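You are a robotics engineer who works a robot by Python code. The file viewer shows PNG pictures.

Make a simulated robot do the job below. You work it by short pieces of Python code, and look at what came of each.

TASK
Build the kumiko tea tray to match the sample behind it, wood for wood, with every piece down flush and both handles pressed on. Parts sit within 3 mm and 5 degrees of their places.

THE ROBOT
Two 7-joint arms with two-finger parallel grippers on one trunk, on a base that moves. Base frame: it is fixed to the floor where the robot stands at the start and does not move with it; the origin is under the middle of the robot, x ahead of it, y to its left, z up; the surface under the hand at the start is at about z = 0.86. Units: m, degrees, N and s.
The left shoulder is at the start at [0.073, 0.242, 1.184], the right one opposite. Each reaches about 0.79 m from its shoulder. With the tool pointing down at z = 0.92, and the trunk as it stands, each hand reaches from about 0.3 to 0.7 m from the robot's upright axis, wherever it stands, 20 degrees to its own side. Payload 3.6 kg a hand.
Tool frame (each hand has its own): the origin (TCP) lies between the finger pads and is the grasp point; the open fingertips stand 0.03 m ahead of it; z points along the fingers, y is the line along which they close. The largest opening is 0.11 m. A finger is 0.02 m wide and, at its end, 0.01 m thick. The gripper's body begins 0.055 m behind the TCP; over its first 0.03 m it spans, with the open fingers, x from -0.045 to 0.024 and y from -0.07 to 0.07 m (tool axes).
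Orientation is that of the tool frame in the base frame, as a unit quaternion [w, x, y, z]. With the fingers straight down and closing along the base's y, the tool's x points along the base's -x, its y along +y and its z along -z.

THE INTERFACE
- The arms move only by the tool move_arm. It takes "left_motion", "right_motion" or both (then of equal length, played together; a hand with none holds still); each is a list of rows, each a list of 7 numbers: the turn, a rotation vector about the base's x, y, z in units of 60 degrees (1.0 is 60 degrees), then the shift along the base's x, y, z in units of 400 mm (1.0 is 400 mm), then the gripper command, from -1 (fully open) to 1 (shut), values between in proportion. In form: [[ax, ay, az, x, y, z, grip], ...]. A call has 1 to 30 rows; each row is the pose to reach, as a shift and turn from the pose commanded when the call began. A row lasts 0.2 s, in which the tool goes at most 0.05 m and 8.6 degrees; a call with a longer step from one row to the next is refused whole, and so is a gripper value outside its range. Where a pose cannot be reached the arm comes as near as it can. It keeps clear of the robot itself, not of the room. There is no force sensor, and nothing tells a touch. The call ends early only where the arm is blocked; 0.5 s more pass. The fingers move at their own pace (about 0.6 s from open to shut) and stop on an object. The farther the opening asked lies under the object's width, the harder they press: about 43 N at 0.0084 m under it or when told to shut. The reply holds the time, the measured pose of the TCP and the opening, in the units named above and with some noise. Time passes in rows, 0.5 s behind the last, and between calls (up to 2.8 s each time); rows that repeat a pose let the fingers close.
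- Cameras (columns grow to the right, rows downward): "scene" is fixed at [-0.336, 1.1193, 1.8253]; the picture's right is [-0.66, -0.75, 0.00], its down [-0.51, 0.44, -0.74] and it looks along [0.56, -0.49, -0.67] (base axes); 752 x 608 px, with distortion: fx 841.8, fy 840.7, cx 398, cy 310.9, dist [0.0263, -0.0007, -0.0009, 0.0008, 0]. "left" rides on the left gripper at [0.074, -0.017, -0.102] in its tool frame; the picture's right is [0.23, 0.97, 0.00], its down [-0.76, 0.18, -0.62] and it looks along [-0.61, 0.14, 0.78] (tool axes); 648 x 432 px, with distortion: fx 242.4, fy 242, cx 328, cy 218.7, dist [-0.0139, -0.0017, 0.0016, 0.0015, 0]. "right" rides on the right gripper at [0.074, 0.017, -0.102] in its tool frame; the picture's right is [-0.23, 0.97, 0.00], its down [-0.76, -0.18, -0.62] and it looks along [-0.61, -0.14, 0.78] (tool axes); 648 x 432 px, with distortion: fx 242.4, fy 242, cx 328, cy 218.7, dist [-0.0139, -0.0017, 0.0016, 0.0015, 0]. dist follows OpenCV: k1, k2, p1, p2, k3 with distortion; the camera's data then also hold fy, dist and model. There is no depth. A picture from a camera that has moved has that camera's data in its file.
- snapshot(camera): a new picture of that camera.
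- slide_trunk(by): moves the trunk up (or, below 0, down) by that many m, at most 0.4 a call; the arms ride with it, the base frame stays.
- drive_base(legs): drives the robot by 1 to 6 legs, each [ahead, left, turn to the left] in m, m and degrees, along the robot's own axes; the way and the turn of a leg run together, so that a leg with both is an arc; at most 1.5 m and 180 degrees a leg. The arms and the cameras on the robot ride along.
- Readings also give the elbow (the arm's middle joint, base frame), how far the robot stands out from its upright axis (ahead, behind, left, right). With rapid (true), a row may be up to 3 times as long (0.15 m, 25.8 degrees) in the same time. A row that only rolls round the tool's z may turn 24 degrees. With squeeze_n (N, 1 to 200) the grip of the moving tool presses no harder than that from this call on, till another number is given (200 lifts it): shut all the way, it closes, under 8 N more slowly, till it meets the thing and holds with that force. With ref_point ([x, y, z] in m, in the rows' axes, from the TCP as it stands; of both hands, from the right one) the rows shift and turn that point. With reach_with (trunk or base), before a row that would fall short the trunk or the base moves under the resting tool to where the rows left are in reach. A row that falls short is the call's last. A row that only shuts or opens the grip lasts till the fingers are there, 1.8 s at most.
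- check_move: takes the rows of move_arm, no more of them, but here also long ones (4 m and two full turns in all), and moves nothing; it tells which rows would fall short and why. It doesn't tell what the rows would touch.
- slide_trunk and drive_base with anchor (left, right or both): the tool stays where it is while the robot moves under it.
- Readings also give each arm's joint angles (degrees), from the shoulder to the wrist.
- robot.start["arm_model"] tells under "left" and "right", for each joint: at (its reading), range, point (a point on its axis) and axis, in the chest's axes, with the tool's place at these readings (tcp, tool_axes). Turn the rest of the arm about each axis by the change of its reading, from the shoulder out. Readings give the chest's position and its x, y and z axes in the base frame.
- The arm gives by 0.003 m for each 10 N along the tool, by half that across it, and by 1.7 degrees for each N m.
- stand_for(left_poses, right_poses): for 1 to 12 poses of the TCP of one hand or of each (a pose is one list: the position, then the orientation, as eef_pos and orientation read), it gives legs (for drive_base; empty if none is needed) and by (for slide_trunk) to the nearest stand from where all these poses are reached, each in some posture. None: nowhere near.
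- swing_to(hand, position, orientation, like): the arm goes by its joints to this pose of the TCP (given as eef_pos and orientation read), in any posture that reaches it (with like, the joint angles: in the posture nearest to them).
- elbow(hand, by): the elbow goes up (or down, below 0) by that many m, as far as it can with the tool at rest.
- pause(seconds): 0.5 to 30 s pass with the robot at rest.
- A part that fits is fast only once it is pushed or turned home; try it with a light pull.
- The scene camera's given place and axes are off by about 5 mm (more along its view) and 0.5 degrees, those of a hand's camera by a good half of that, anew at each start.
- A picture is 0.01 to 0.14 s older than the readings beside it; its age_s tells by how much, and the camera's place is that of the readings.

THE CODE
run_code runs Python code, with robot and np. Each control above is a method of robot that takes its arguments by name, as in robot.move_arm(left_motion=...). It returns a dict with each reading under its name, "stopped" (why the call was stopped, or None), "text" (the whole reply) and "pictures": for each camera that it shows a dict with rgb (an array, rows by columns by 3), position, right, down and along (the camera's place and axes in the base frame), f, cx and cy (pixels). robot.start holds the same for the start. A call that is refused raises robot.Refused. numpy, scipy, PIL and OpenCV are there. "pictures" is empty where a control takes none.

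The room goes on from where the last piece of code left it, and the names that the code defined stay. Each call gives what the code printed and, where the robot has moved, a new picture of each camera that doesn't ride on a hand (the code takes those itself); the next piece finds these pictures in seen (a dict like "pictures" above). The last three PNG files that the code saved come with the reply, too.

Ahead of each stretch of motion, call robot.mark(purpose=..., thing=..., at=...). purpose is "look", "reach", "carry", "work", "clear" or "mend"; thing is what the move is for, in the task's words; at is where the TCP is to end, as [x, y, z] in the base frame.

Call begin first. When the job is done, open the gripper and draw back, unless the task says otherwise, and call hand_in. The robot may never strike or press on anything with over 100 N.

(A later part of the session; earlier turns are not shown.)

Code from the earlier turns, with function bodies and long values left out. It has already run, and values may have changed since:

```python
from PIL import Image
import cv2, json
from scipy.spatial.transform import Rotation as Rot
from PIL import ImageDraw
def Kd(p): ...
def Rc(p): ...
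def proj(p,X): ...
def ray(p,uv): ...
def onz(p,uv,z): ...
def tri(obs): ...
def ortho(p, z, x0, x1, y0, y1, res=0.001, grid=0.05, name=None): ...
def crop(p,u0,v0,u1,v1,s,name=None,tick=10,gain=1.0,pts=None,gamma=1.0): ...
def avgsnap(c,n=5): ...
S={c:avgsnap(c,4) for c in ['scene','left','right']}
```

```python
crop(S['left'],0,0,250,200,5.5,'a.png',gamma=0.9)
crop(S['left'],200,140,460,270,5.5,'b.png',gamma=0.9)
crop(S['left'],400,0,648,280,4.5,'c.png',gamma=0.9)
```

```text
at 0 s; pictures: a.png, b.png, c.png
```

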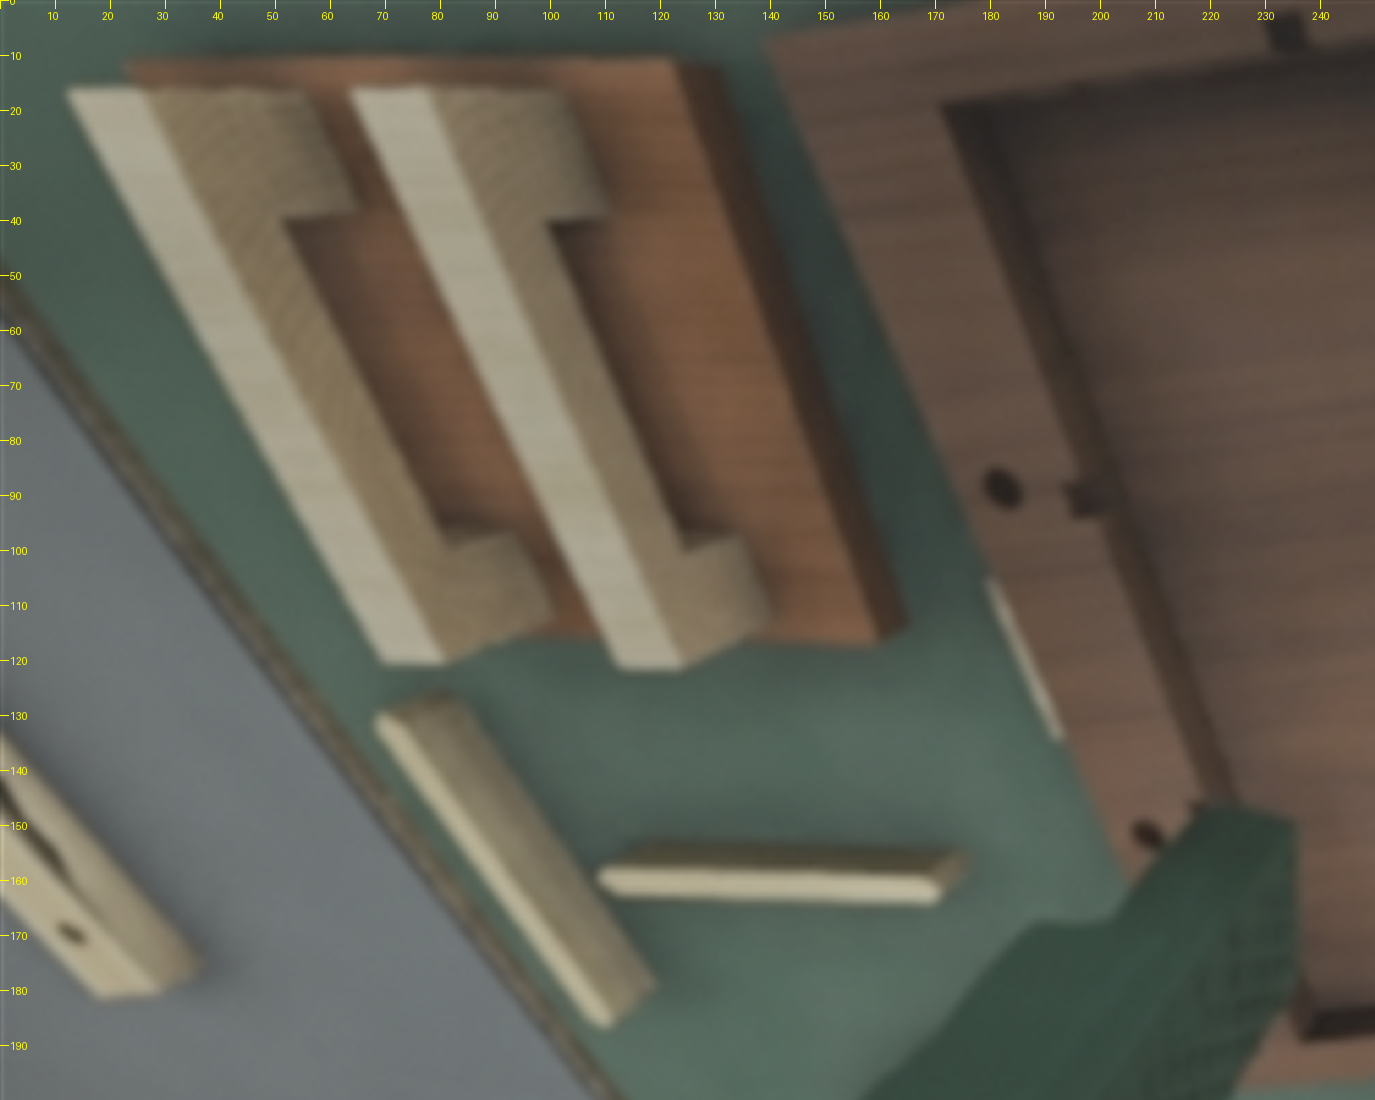

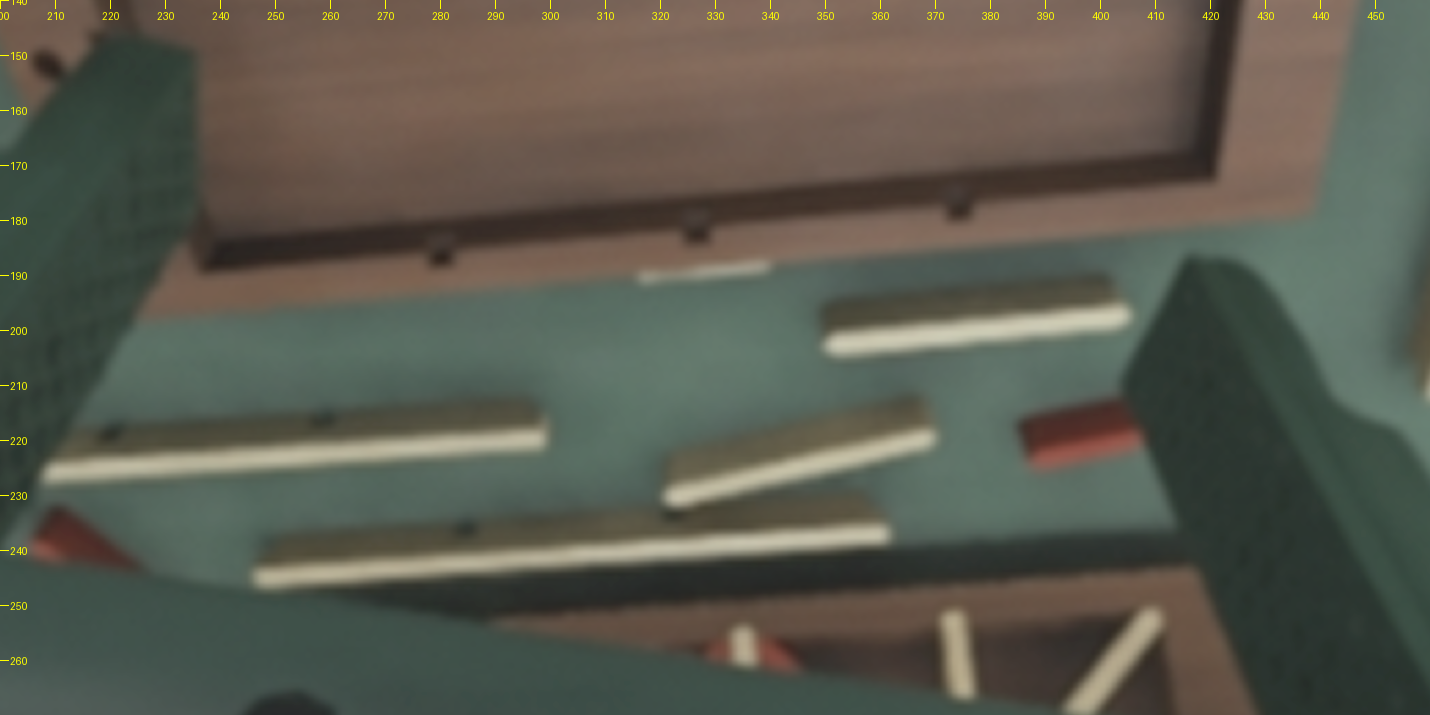

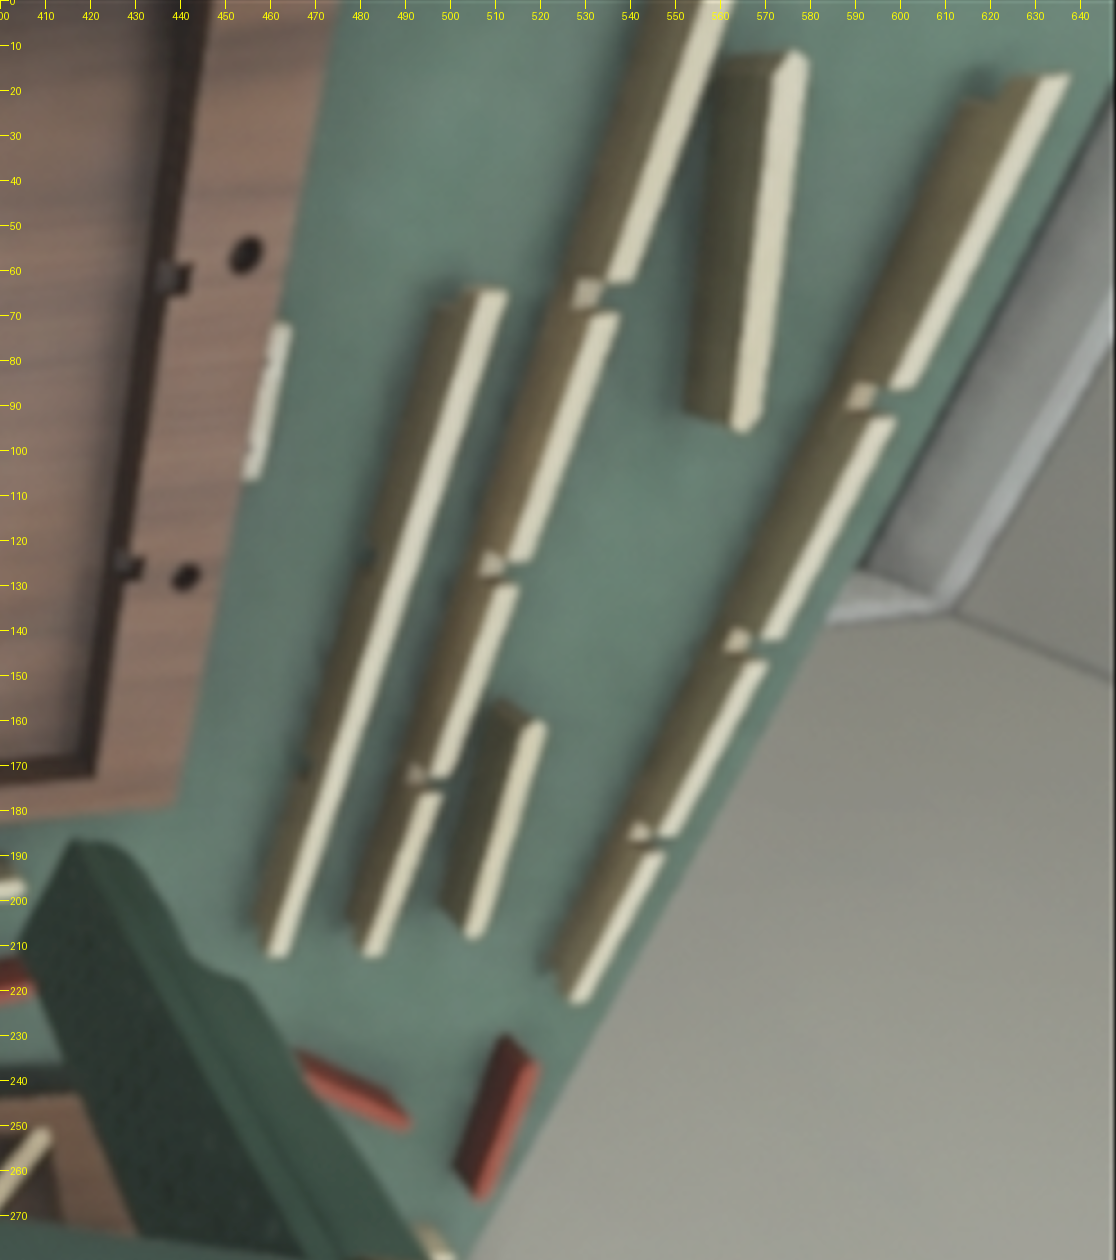

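```python
np.set_printoptions(precision=4,suppress=True,linewidth=160)
sc,L0,R0=S['scene'],S['left'],S['right']
def cA(x,y): return (360+x/6,280+y/6)
def cB(x,y): return (230+x/5.5,350+y/5.5)
def cS(x,y): return (200+x/5,90+y/5)
def lA(x,y): return (x/5.5,y/5.5)
def lB(x,y): return (200+x/5.5,140+y/5.5)
def lC(x,y): return (400+x/4.5,y/4.5)
def rA(x,y): return (290+x/4,y/4)
P={
'hLF':[(sc,cA(384,582)),(L0,lC(186,577))],
'hLN':[(sc,cA(665,702)),(L0,lC(246,255))],
'iFL':[(sc,cA(203,452)),(L0,lC(96,778))],
'oFL':[(sc,cA(105,497)),(L0,lC(174,805))],
'hRN':[(L0,lA(1003,489)),(R0,rA(608,245))],
'hRF':[(L0,lA(1148,834)),(R0,rA(673,473))],
'iFR':[(L0,lA(1300,1043)),(R0,rA(762,597))],
'c1n':[(sc,cB(1152,423)),(L0,lC(492,291))],
'c1f':[(sc,cB(481,114)),(L0,lC(278,957))],
'l1f':[(sc,cB(397,191)),(L0,lC(372,956))],
'l2f':[(sc,cB(106,357)),(L0,lC(578,1002))],
'l2n':[(sc,cB(1049,812)),(L0,lC(1055,75))],
'h1nl':[(L0,lA(428,88)),(R0,rA(339,109))],
'h1nr':[(L0,lA(349,90)),(R0,rA(288,133))],
'h1fl':[(L0,lA(682,670)),(R0,rA(429,462))],
'h1fr':[(L0,lA(617,668)),(R0,rA(389,480))],
'h2nl':[(L0,lA(141,88)),(R0,rA(162,201))],
'h2nr':[(L0,lA(65,90)),(R0,rA(115,226))],
'h2fl':[(L0,lA(445,663)),(R0,rA(278,525))],
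'h2fr':[(L0,lA(383,662)),(R0,rA(240,544))],
'bnl':[(L0,lA(671,58)),(R0,rA(387,53))],
'bnr':[(L0,lA(124,62)),(R0,rA(50,234))],
'bfl':[(L0,lA(877,647)),(R0,rA(471,420))],
'c3l':[(sc,cS(776,1047)),(L0,lB(888,533)),(R0,rA(1317,612))],
'c3r':[(sc,cS(1092,717)),(L0,lB(254,578))],
'c2l':[(sc,cS(1066,923)),(L0,lB(546,438)),(R0,rA(1008,637))],
'sm_b2':[(sc,cS(786,910)),(L0,lB(743,627)),(R0,rA(1192,741))],
'sm_b1':[(sc,cS(673,1027)),(L0,lB(953,611)),(R0,rA(1402,658))],
'sm_b3':[(sc,cS(892,801)),(R0,rA(1000,814))],
'sm_x23':[(sc,cS(803,620)),(R0,rA(1105,967))],
'sm_x22':[(sc,cS(692,730)),(R0,rA(1320,892))],
}
X0={}
for k,o in P.items():
    X,e=tri(o); X0[k]=X; print(k,X,e)
```

```text
hLF [0.3109 0.5009 0.8804] [array([1.03, 0.69]), array([0.02, 1.49])]
hLN [0.2343 0.4751 0.8803] [array([1.26, 0.5 ]), array([0.1 , 2.02])]
iFL [0.3778 0.5053 0.8801] [array([0.64, 0.59]), array([-0.02,  0.93])]
oFL [0.3813 0.5357 0.8805] [array([0.81, 0.78]), array([-0.04,  1.17])]
hRN [0.335  0.1745 0.8905] [array([0.08, 0.62]), array([-0.09, -0.59])]
hRF [0.4097 0.1999 0.8899] [array([0.02, 0.5 ]), array([-0.12, -0.48])]
iFR [0.4647 0.237  0.8888] [array([-0.  ,  0.39]), array([-0.12, -0.38])]
c1n [0.2263 0.546  0.8728] [array([1.71, 0.82]), array([-0.1 ,  2.61])]
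c1f [0.4356 0.6131 0.8727] [array([0.72, 0.88]), array([-0.08,  1.02])]
l1f [0.4271 0.6487 0.8724] [array([0.82, 1.  ]), array([-0.09,  1.14])]
l2f [0.4286 0.7442 0.8725] [array([1.02, 1.3 ]), array([-0.12,  1.35])]
l2n [0.1522 0.6498 0.8728] [array([2.09, 0.93]), array([-0.58,  3.29])]
h1nl [0.2829 0.0955 0.9147] [array([0.41, 1.19]), array([-0.21, -1.02])]
h1nr [0.2854 0.0818 0.9151] [array([0.21, 0.59]), array([-0.11, -0.49])]
h1fl [0.3796 0.1133 0.9145] [array([0.03, 0.17]), array([-0.04, -0.15])]
h1fr [0.3819 0.1002 0.9156] [array([0.05, 0.3 ]), array([-0.07, -0.26])]
h2nl [0.2921 0.0459 0.9162] [array([0.4 , 0.96]), array([-0.23, -0.77])]
h2nr [0.2949 0.0319 0.9162] [array([0.37, 0.87]), array([-0.22, -0.69])]
h2fl [0.3884 0.0635 0.9158] [array([0.01, 0.04]), array([-0.01, -0.04])]
h2fr [0.3913 0.0501 0.916 ] [array([0.08, 0.37]), array([-0.1, -0.3])]
bnl [0.274  0.1154 0.8792] [array([0.42, 1.55]), array([-0.23, -1.37])]
bnr [0.2945 0.01   0.8811] [array([0.4 , 0.96]), array([-0.26, -0.74])]
bfl [0.3803 0.1351 0.8796] [array([0.03, 0.18]), array([-0.04, -0.17])]
c3l [0.5281 0.4625 0.8744] [array([0.75, 0.31]), array([0.83, 0.8 ]), array([-1.19,  0.2 ])]
c3r [0.604  0.2499 0.8687] [array([-0.02, -0.05]), array([ 0.02, -0.05])]
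c2l [0.5127 0.343  0.875 ] [array([0.77, 0.02]), array([1.01, 0.58]), array([-0.89,  0.23])]
sm_b2 [0.5716 0.4226 0.8873] [array([0.62, 0.05]), array([0.89, 0.98]), array([-1.33, -0.31])]
sm_b1 [0.5478 0.4911 0.8871] [array([0.7 , 0.27]), array([0.89, 1.12]), array([-1.59, -0.19])]
sm_b3 [0.5951 0.3557 0.8878] [array([-0.01, -0.01]), array([-0.  , -0.01])]
sm_x23 [0.6305 0.3655 0.9523] [array([0.17, 0.4 ]), array([0.13, 0.46])]
sm_x22 [0.6056 0.4348 0.9519] [array([0.2 , 0.43]), array([0.17, 0.51])]
at 0 s; pictures: none, as the robot has not moved
```

```python
def q2R(q): return Rot.from_quat([q[1],q[2],q[3],q[0]]).as_matrix()
def R2q(R):
    q=Rot.from_matrix(R).as_quat(); return [float(q[3]),float(q[0]),float(q[1]),float(q[2])]
rs=[robot.snapshot(camera='left') for i in range(8)]
print(rs[0]['text'])
for r in rs:
    p=r['pictures']['left']; R=q2R(r['left_orientation'])
    print(r['left_eef_pos'],r['left_orientation'],r['left_width'],p['position'],p['along'],R.T@(p['position']-r['left_eef_pos']),R.T@p['along'],R.T@p['right'])
rr=[robot.snapshot(camera='right') for i in range(8)]
for r in rr:
    p=r['pictures']['right']; R=q2R(r['right_orientation'])
    print(r['right_eef_pos'],r['right_orientation'],r['right_width'],p['position'],p['along'],R.T@(p['position']-r['right_eef_pos']),R.T@p['along'],R.T@p['right'])
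for h,r,n in (('left',rs[0],'a.png'),('right',rr[0],'b.png')):
    R=q2R(r[h+'_orientation']); t=np.array(r[h+'_eef_pos'])
    pts=np.array([[x,s*y,z] for x in(-.01,.01) for s in(-1,1) for y,z in((0.055,0.03),(0.065,0.03),(0.055,0))])
    crop(S[h],130,130,530,330,3.6,n,gamma=0.6,pts=proj(S[h],pts@R.T+t))
```

```text
taken
Traceback (most recent call last):
  File "code6", line 8, in <module>
    p=r['pictures']['left']; R=q2R(r['left_orientation'])
                                   ~^^^^^^^^^^^^^^^^^^^^
KeyError: 'left_orientation'
at 0 s; pictures: none, as the robot has not moved
```

```python
print(rs[0].keys())
for r in rs:
    p=r['pictures']['left']; print(p['position'],p['along'],p['right'],p['age_s'])
for h,n in (('left','a.png'),('right','b.png')):
    r=robot.start
    R=q2R(r[h+'_orientation']); t=np.array(r[h+'_eef_pos']); p=S[h]
    print(R.T@(p['position']-t),R.T@p['right'],R.T@p['down'],R.T@p['along'])
    pts=np.array([[x,s*y,z] for x in(-.01,.01) for s in(-1,1) for y,z in((0.055,0.03),(0.065,0.03),(0.055,0))])
    crop(S[h],130,130,530,330,3.6,n,gamma=0.6,pts=proj(S[h],pts@R.T+t))
```

```text
dict_keys(['stopped', 'text', 'taken', 'pictures'])
[0.2408 0.3296 1.2066] [ 0.6069  0.1416 -0.782 ] [-0.2287  0.9735 -0.0011] 0.022
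[0.2408 0.3296 1.2066] [ 0.6069  0.1416 -0.782 ] [-0.2287  0.9735 -0.0011] 0.022
[0.2408 0.3296 1.2066] [ 0.6069  0.1416 -0.782 ] [-0.2287  0.9735 -0.0011] 0.022
[0.2408 0.3296 1.2066] [ 0.6069  0.1416 -0.782 ] [-0.2287  0.9735 -0.0011] 0.022
[0.2408 0.3296 1.2066] [ 0.6069  0.1416 -0.782 ] [-0.2287  0.9735 -0.0011] 0.022
[0.2408 0.3296 1.2066] [ 0.6069  0.1416 -0.782 ] [-0.2287  0.9735 -0.0011] 0.022
[0.2408 0.3296 1.2066] [ 0.6069  0.1416 -0.782 ] [-0.2287  0.9735 -0.0011] 0.022
[0.2408 0.3296 1.2066] [ 0.6069  0.1416 -0.782 ] [-0.2287  0.9735 -0.0011] 0.022
[ 0.0751 -0.0173 -0.1021] [ 0.2268  0.974  -0.0013] [-0.7628  0.1767 -0.622 ] [-0.6056  0.142   0.7829]
[ 0.0734  0.0187 -0.1012] [-0.2289  0.9735  0.0041] [-0.7604 -0.1763 -0.6252] [-0.6079 -0.1462  0.7805]
at 0 s; pictures: a.png, b.png
```

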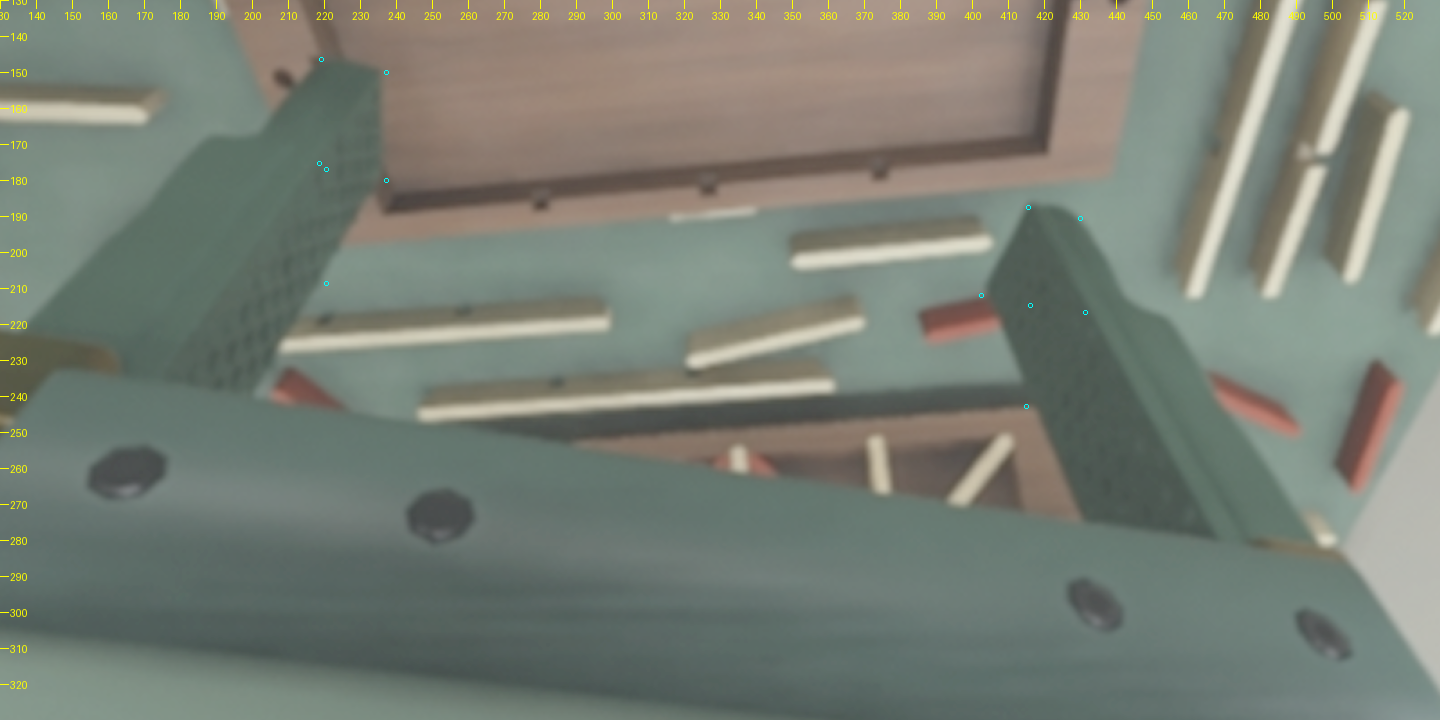

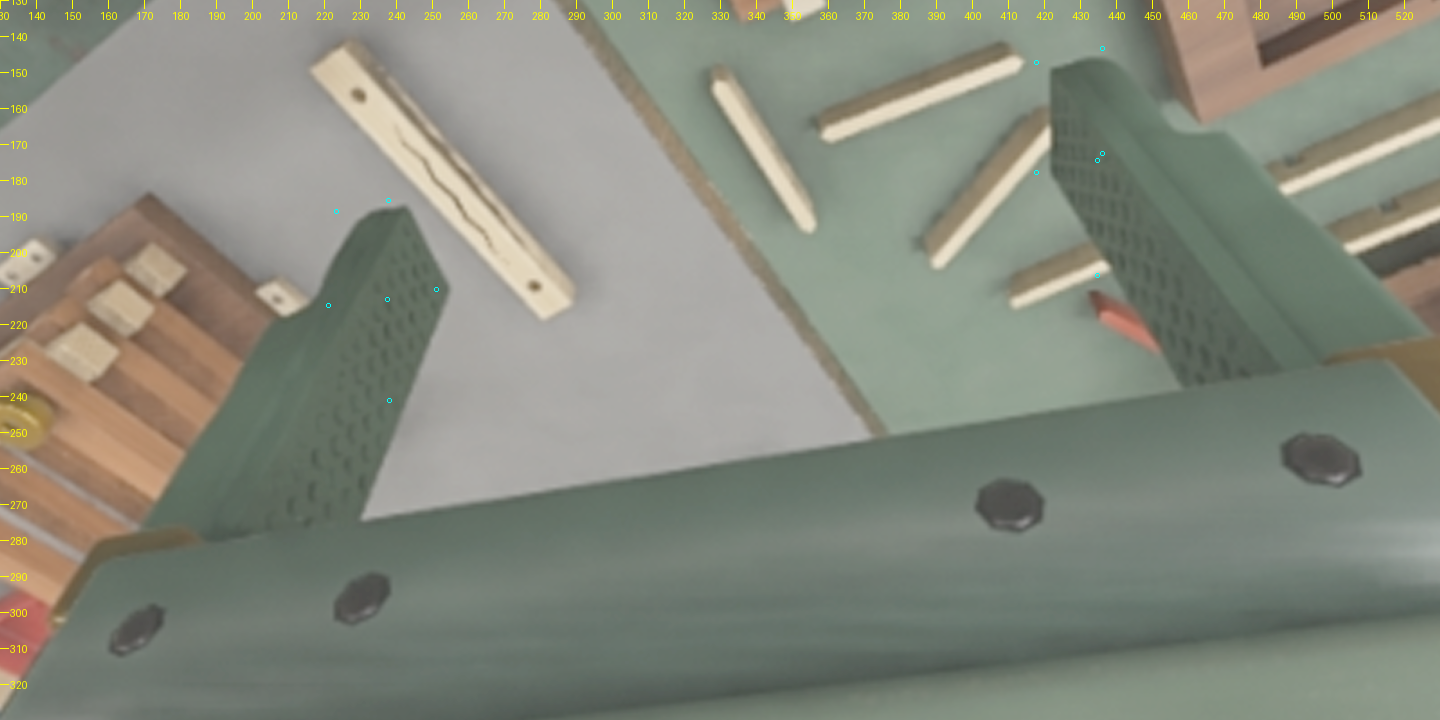

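```python
from scipy.optimize import least_squares
def corr(p,c):
    # c: 3 shift (camera axes), 3 rotvec (camera axes)
    q=dict(p); R=Rc(p)
    q['position']=p['position']+R.T@c[:3]
    Rn=Rot.from_rotvec(c[3:]).as_matrix().T@R
    q['right'],q['down'],q['along']=Rn
    return q
def mount(h):
    s=-1 if h=='left' else 1
    pos=np.array([0.074,0.017*s,-0.102]); al=-pos/np.linalg.norm(pos)
    return pos
# nominal mount (tool frame) guess
MNT={}
for h,s in(('left',-1),('right',1)):
    al=np.array([-0.6067,-0.1435*s,0.7818]); ri=np.array([-0.229*s,0.9735,0]); dn=np.cross(al,ri)
    MNT[h]=dict(S[h]); MNT[h].update(position=np.array([0.074,0.017*s,-0.102]),right=ri,down=dn,along=al); del MNT[h]['rgb']
crop(S['left'],205,135,255,195,10,'a.png',gamma=0.6,tick=5)
im=Image.new('RGB',(2000,600))
for i,(h,b) in enumerate([('left',(205,135,255,195)),('left',(390,170,440,230)),('right',(220,170,270,230)),('right',(405,135,455,195))]):
    im.paste(crop(S[h],*b,10,None,gamma=0.6,tick=5),(500*i,0))
im.save('a.png')
crop(S['scene'],150,300,370,430,6,'b.png',gamma=0.8)
crop(S['scene'],340,190,620,360,5,'c.png',gamma=0.8)
```

```text
at 0 s; pictures: a.png, b.png, c.png
```

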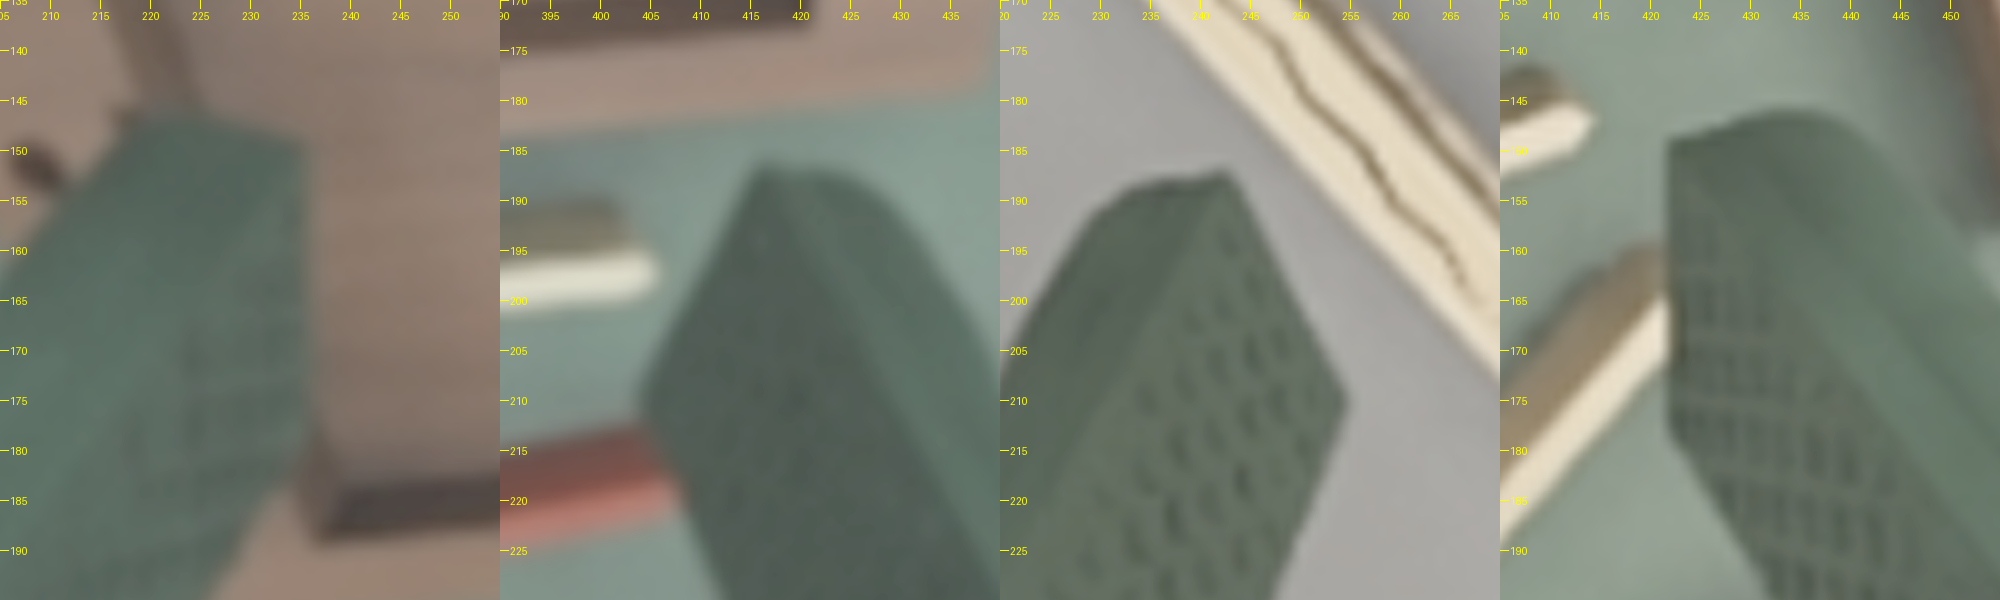

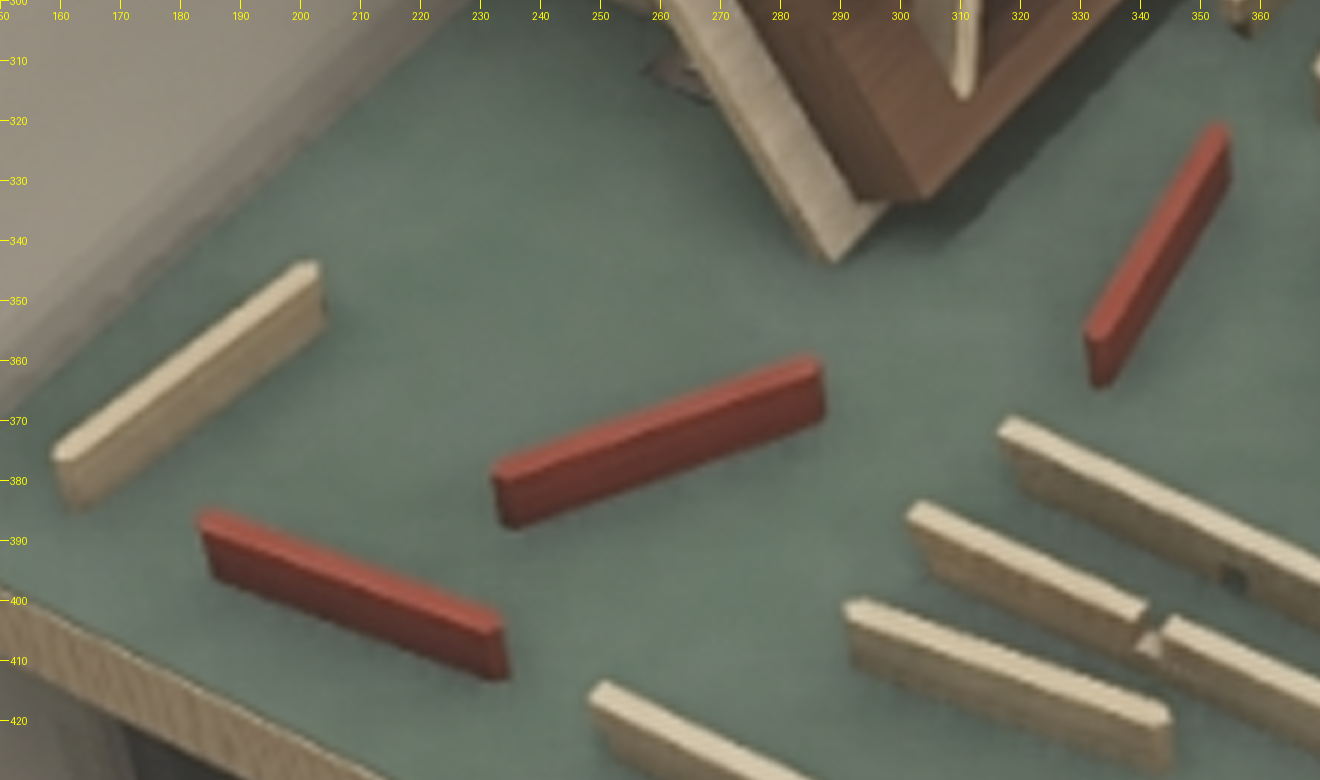

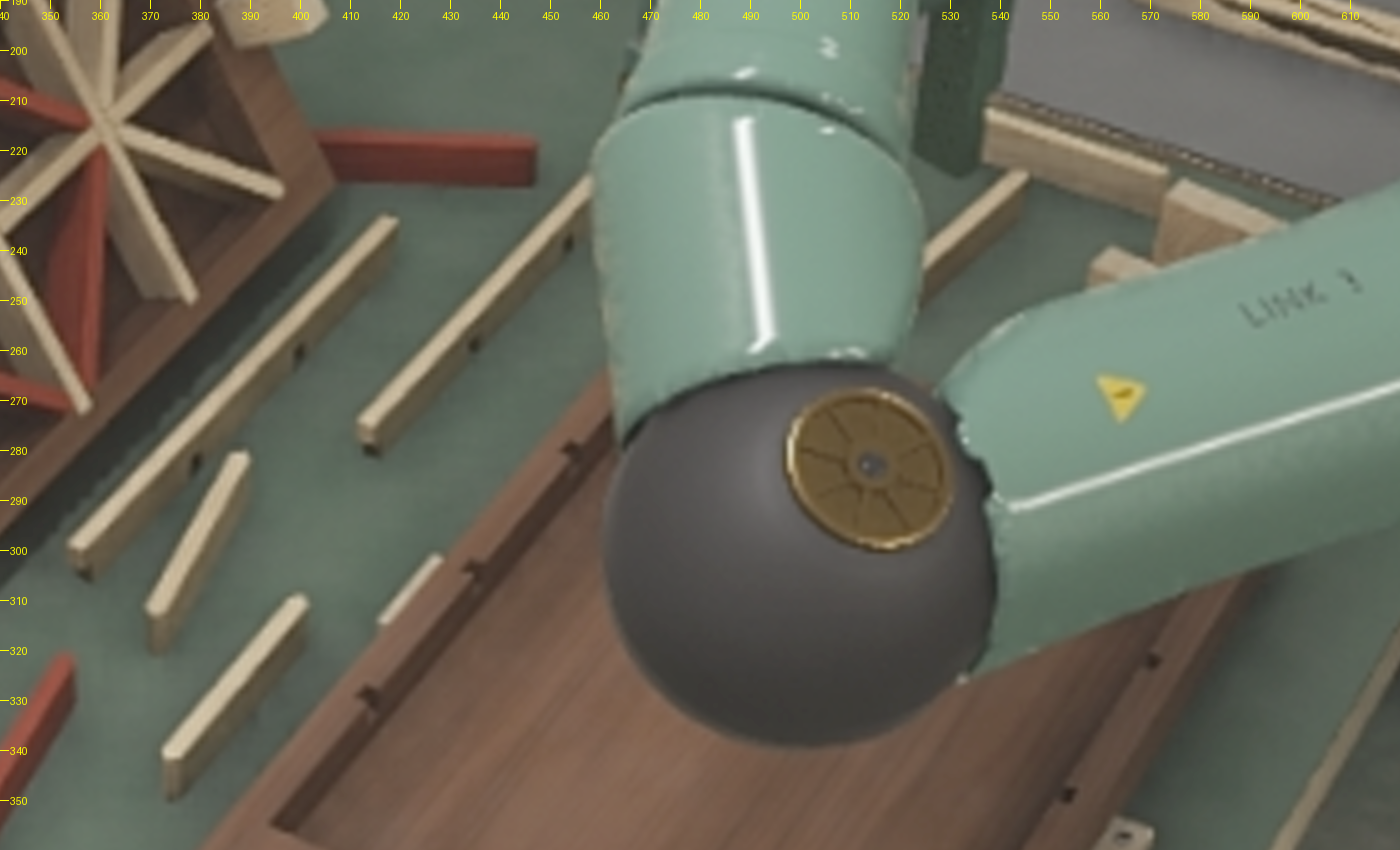

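```python
FT={'left':[((.01,-.055,.03),(235.7,149.2)),((-.01,-.055,.03),(235.7,179.0)),((.01,.055,.03),(415.8,185.8)),((-.01,.055,.03),(403.7,210.0))],
    'right':[((.01,-.055,.03),(242.7,186.8)),((-.01,-.055,.03),(254.9,210.3)),((.01,.055,.03),(421.7,148.9)),((-.01,.055,.03),(421.7,178.0))]}
camname=lambda p: 'scene' if p is sc else ('left' if p is L0 else 'right')
keys=list(P)
trayk=['hLF','hLN','iFL','oFL','hRN','hRF','iFR']; stripk=['c1n','c1f','l1f','l2f','l2n','c3l','c3r','c2l']; hk=[k for k in keys if k[:2] in('h1','h2')]
def res(x):
    C={'scene':x[:6],'left':x[6:12],'right':x[12:18]}; zt,zs,zh=x[18:21]; Xs=x[21:].reshape(-1,3)
    cams={n:corr(S[n],C[n]) for n in C}
    r=[]
    for k,X in zip(keys,Xs):
        for p,uv in P[k]: r+=list((proj(cams[camname(p)],X)-uv)/0.4)
        if k in trayk: r.append((X[2]-zt)/1e-4)
        if k in stripk: r.append((X[2]-zs)/1e-4)
        if k in hk: r.append((X[2]-zh)/1e-4)
    for h in FT:
        m=corr(MNT[h],C[h])
        for X,uv in FT[h]: r+=list((proj(m,np.array(X))-uv)/1.0)
    r+=list(x[:3]/0.004)+list(x[3:6]/0.006)
    for o in(6,12): r+=list(x[o:o+3]/0.002)+list(x[o+3:o+6]/0.004)
    return np.array(r)
x0=np.r_[np.zeros(18),0.885,0.875,0.915,np.concatenate([X0[k] for k in keys])]
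s=least_squares(res,x0,loss='soft_l1'); x=s.x
print(s.cost,x[:18].reshape(3,6),x[18:21])
C0={'scene':x[:6],'left':x[6:12],'right':x[12:18]}
X1=dict(zip(keys,x[21:].reshape(-1,3)))
for k in keys: print(k,X1[k])
cs,cl,cr=[corr(S[n],C0[n]) for n in('scene','left','right')]
zs=x[19]; zt=x[18]
def cD(x,y): return (150+x/6,300+y/6)
def cE(x,y): return (340+x/5,190+y/5)
ends={
'L1':(cs,cB(397,191),cB(1331,609)),'L2':(cs,cB(106,357),cB(1049,812)),
'C1':(cs,cB(481,114),cB(1152,423)),'C3':(cs,cS(776,1047),cS(1092,717)),'C2':(cr,rA(1008,637),rA(484,858)),
'Wa':(cs,cD(53,458),cD(318,262)),'Wb':(cs,cB(333,280),cB(633,385)),'Wc':(cs,cB(860,578),cB(1212,640)),
'Wd':(cs,cE(168,757),cE(306,594)),'We':(cs,cE(151,614),cE(244,451)),
'Wf':(cr,rA(272,672),rA(497,587)),'Wg':(cr,rA(155,608),rA(264,780)),'Wh':(cr,rA(397,819),rA(556,645)),
'Ra':(cs,cD(197,513),cD(503,627)),'Rb':(cs,cD(492,472),cD(820,360)),'Rc':(cs,cD(1090,340),cD(1222,122)),'Rd':(cs,cE(537,143),cE(290,135))}
PC={}
for k,(p,a,b) in ends.items():
    A,B=onz(p,[a,b],zs); PC[k]=(A,B); d=B-A
    print(k,(A+B)[:2]/2,round(np.linalg.norm(d),4),round(np.degrees(np.arctan2(d[1],d[0])),1))
```

```text
14.796064000919337 [[ 0.0018 -0.0032  0.0039 -0.0014  0.0017 -0.0047]
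 [-0.0007 -0.0009  0.0011 -0.0032  0.0049  0.0058]
 [-0.0014 -0.     -0.0007  0.0013 -0.0001 -0.001 ]] [0.8852 0.8769 0.9095]
hLF [0.3089 0.4992 0.8852]
hLN [0.2333 0.4736 0.8852]
iFL [0.3748 0.5036 0.8852]
oFL [0.3784 0.5338 0.8852]
hRN [0.3353 0.1752 0.8852]
hRF [0.4108 0.2007 0.8852]
iFR [0.4659 0.238  0.8852]
c1n [0.2252 0.544  0.8769]
c1f [0.4325 0.6107 0.8769]
l1f [0.424  0.646  0.8769]
l2f [0.4256 0.7409 0.8769]
l2n [0.1517 0.6472 0.8769]
h1nl [0.2826 0.0952 0.9095]
h1nr [0.2852 0.0814 0.9095]
h1fl [0.3805 0.1132 0.9095]
h1fr [0.3831 0.0996 0.9095]
h2nl [0.292  0.0445 0.9095]
h2nr [0.2948 0.0304 0.9095]
h2fl [0.3897 0.0624 0.9095]
h2fr [0.3927 0.0487 0.9095]
bnl [0.2736 0.1152 0.8733]
bnr [0.2945 0.0078 0.873 ]
bfl [0.3812 0.1354 0.8741]
c3l [0.5252 0.4607 0.8769]
c3r [0.5942 0.2537 0.8769]
c2l [0.5101 0.3419 0.8769]
sm_b2 [0.5685 0.4212 0.8894]
sm_b1 [0.5447 0.4892 0.8895]
sm_b3 [0.592  0.3532 0.8892]
sm_x23 [0.6276 0.3631 0.9531]
sm_x22 [0.6027 0.4321 0.9527]
L1 [0.2875 0.5987] 0.2887 -160.8
L2 [0.2888 0.6941] 0.2891 -161.1
C1 [0.3291 0.5773] 0.217 -162.1
C3 [0.5598 0.3573] 0.218 -71.6
C2 [0.5434 0.2381] 0.2176 -72.0
Wa [0.5911 0.7583] 0.0911 -78.4
Wb [0.367  0.6594] 0.0914 -154.9
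Wc [0.2004 0.6085] 0.0915 -143.1
Wd [0.441  0.4597] 0.0908 -70.5
We [0.5046 0.4235] 0.0904 -60.6
Wf [0.4518 0.0975] 0.0912 100.2
Wg [0.4666 0.0268] 0.0931 18.0
Wh [0.5094 0.1308] 0.0991 136.3
Ra [0.4994 0.7659] 0.0915 -155.6
Rb [0.4936 0.6768] 0.0898 -104.0
Rc [0.4642 0.5353] 0.0906 -61.3
Rd [0.6258 0.2145] 0.0945 46.2
at 0 s; pictures: none, as the robot has not moved
```

```python
import time
TH=np.radians(18.7); U=np.array([np.cos(TH),np.sin(TH),0]); V=np.array([-np.sin(TH),np.cos(TH),0])
def uv(X): X=np.asarray(X); return np.array([X[...,:2]@U[:2],X[...,:2]@V[:2]]).T
def Rdown(yaw):
    # yaw: heading of the tool's -x (0 => camera towards the robot)
    return Rot.from_euler('z',yaw,degrees=True).as_matrix()@np.diag([-1.,1,-1])
def pose(p,yaw): return [float(v) for v in p]+R2q(Rdown(yaw))
for k,(A,B) in PC.items():
    d=B-A; print(k,uv((A+B)/2),round((np.degrees(np.arctan2(d[1],d[0]))-18.7+90)%180-90,1))
print('table corners',uv(onz(cs,[(478,565),(132,388),(640,285)],0.86)))
tc=np.array([0.322,0.3372,0.9])
def pp(k,z=0.895,flip=0):
    A,B=PC[k]; d=B-A; y=(np.degrees(np.arctan2(d[1],d[0]))-18.7+90)%180-90+18.7+flip
    c=(A+B)/2; return pose([c[0],c[1],z],y)
trayp=[pose(tc+U*a+V*b,18.7+y) for a,b,y in((.072,.108,45),(-.072,-.108,-45),(-.072,.108,45),(.072,-.108,45))]
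for lp,rp in [([pp('Wa')],None),([pp(k) for k in('Wa','Ra','Rb','L2','Wc')]+trayp,None),([pp(k) for k in('Ra','Rb','L2','Wc')]+trayp,None),([pp(k) for k in('L1','L2','C1','C2','C3','Wc','Wb')]+trayp,None),
    ([pp(k) for k in('Wa','Ra','Rb','L2','Wc')]+trayp,[pp(k) for k in('Rd','Wg','C2')]+trayp),([pp(k) for k in('Wa','Ra','Rd','L2','Wc','Wg')]+trayp,None)]:
    kw={'left_poses':lp}
    if rp: kw['right_poses']=rp
    try:
        r=robot.stand_for(**kw); print(r['text'])
    except Exception as e: print('err',e)
```

```text
L1 [0.4642 0.4749] 0.5
L2 [0.4961 0.5649] 0.2
C1 [0.4968 0.4413] -0.8
C3 [0.6448 0.1589] 89.7
C2 [0.5911 0.0513] 89.3
Wa [0.803  0.5287] 82.9
Wb [0.5591 0.5069] 6.4
Wc [0.3849 0.5121] 18.2
Wd [0.5651 0.294 ] -89.2
We [0.6137 0.2394] -79.3
Wf [ 0.4592 -0.0525] 81.5
Wg [ 0.4506 -0.1242] -0.7
Wh [ 0.5245 -0.0394] -62.4
Ra [0.7186 0.5654] 5.7
Rb [0.6845 0.4828] 57.3
Rc [0.6113 0.3582] -80.0
Rd [0.6615 0.0026] 27.5
table corners [[ 0.2437  0.6065]
 [ 0.8408  0.6031]
 [ 0.2437 -0.0372]]
legs: [[0.0, 0.45, 0.0], [0.0, 0.0, -15.0]]
by: 0.0
legs: [[0.0, 0.375, 0.0], [0.0, 0.0, -30.0]]
by: 0.2
legs: [[0.0, 0.3, 0.0]]
by: 0.1
legs: [[0.0, 0.075, 0.0], [0.0, 0.0, -15.0]]
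by: 0.1
legs: None
by: None
legs: None
by: None
at 0 s; pictures: scene
```

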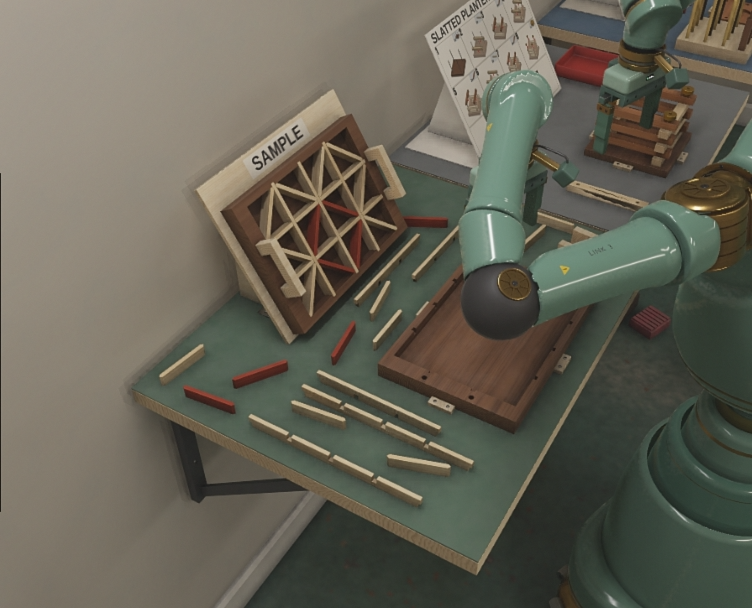

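```python
im=crop(cs,500,150,752,608,2.5,None,gamma=0.7,tick=20); d=ImageDraw.Draw(im)
a=np.linspace(0,2*np.pi,100)
for z,r,col in[(0.86,0.1,'red'),(0.86,0.15,'orange'),(0.6,0.15,'yellow'),(0.3,0.25,'cyan'),(0.0,0.286,'blue')]:
    q=proj(cs,np.c_[0.0038+r*np.cos(a),r*np.sin(a),np.full(100,z)]); d.line([tuple(t) for t in (q-[500,150])*2.5],fill=col)
im.save('a.png')
crop(cs,90,280,380,608,4,'b.png',gamma=0.7,tick=20)
print('skirting',uv(onz(cs,[(243,605),(324,512)],0.0)),uv(onz(cs,[(216,605),(308,494)],0.08)))
for h,p in(('left',cl),):
    m=corr(MNT[h],C0[h])
    D=ray(m,[(145.5,232),(505,283),(103,306),(545,346),(80,275),(165,261),(252,273),(434,298),(498,306)])
    print(m['position']+D*((0.024-m['position'][0])/D[:,0])[:,None])
```

```text
skirting [[0.8485 0.4813]
 [0.8295 0.175 ]] [[0.8648 0.5414]
 [0.8589 0.1947]]
[[ 0.024  -0.053  -0.0551]
 [ 0.024   0.0528 -0.0535]
 [ 0.024  -0.0498 -0.0753]
 [ 0.024   0.0518 -0.0734]
 [ 0.024  -0.058  -0.0695]
 [ 0.024  -0.0445 -0.063 ]
 [ 0.024  -0.0246 -0.063 ]
 [ 0.024   0.0239 -0.063 ]
 [ 0.024   0.0443 -0.0628]]
at 0 s; pictures: a.png, b.png
```

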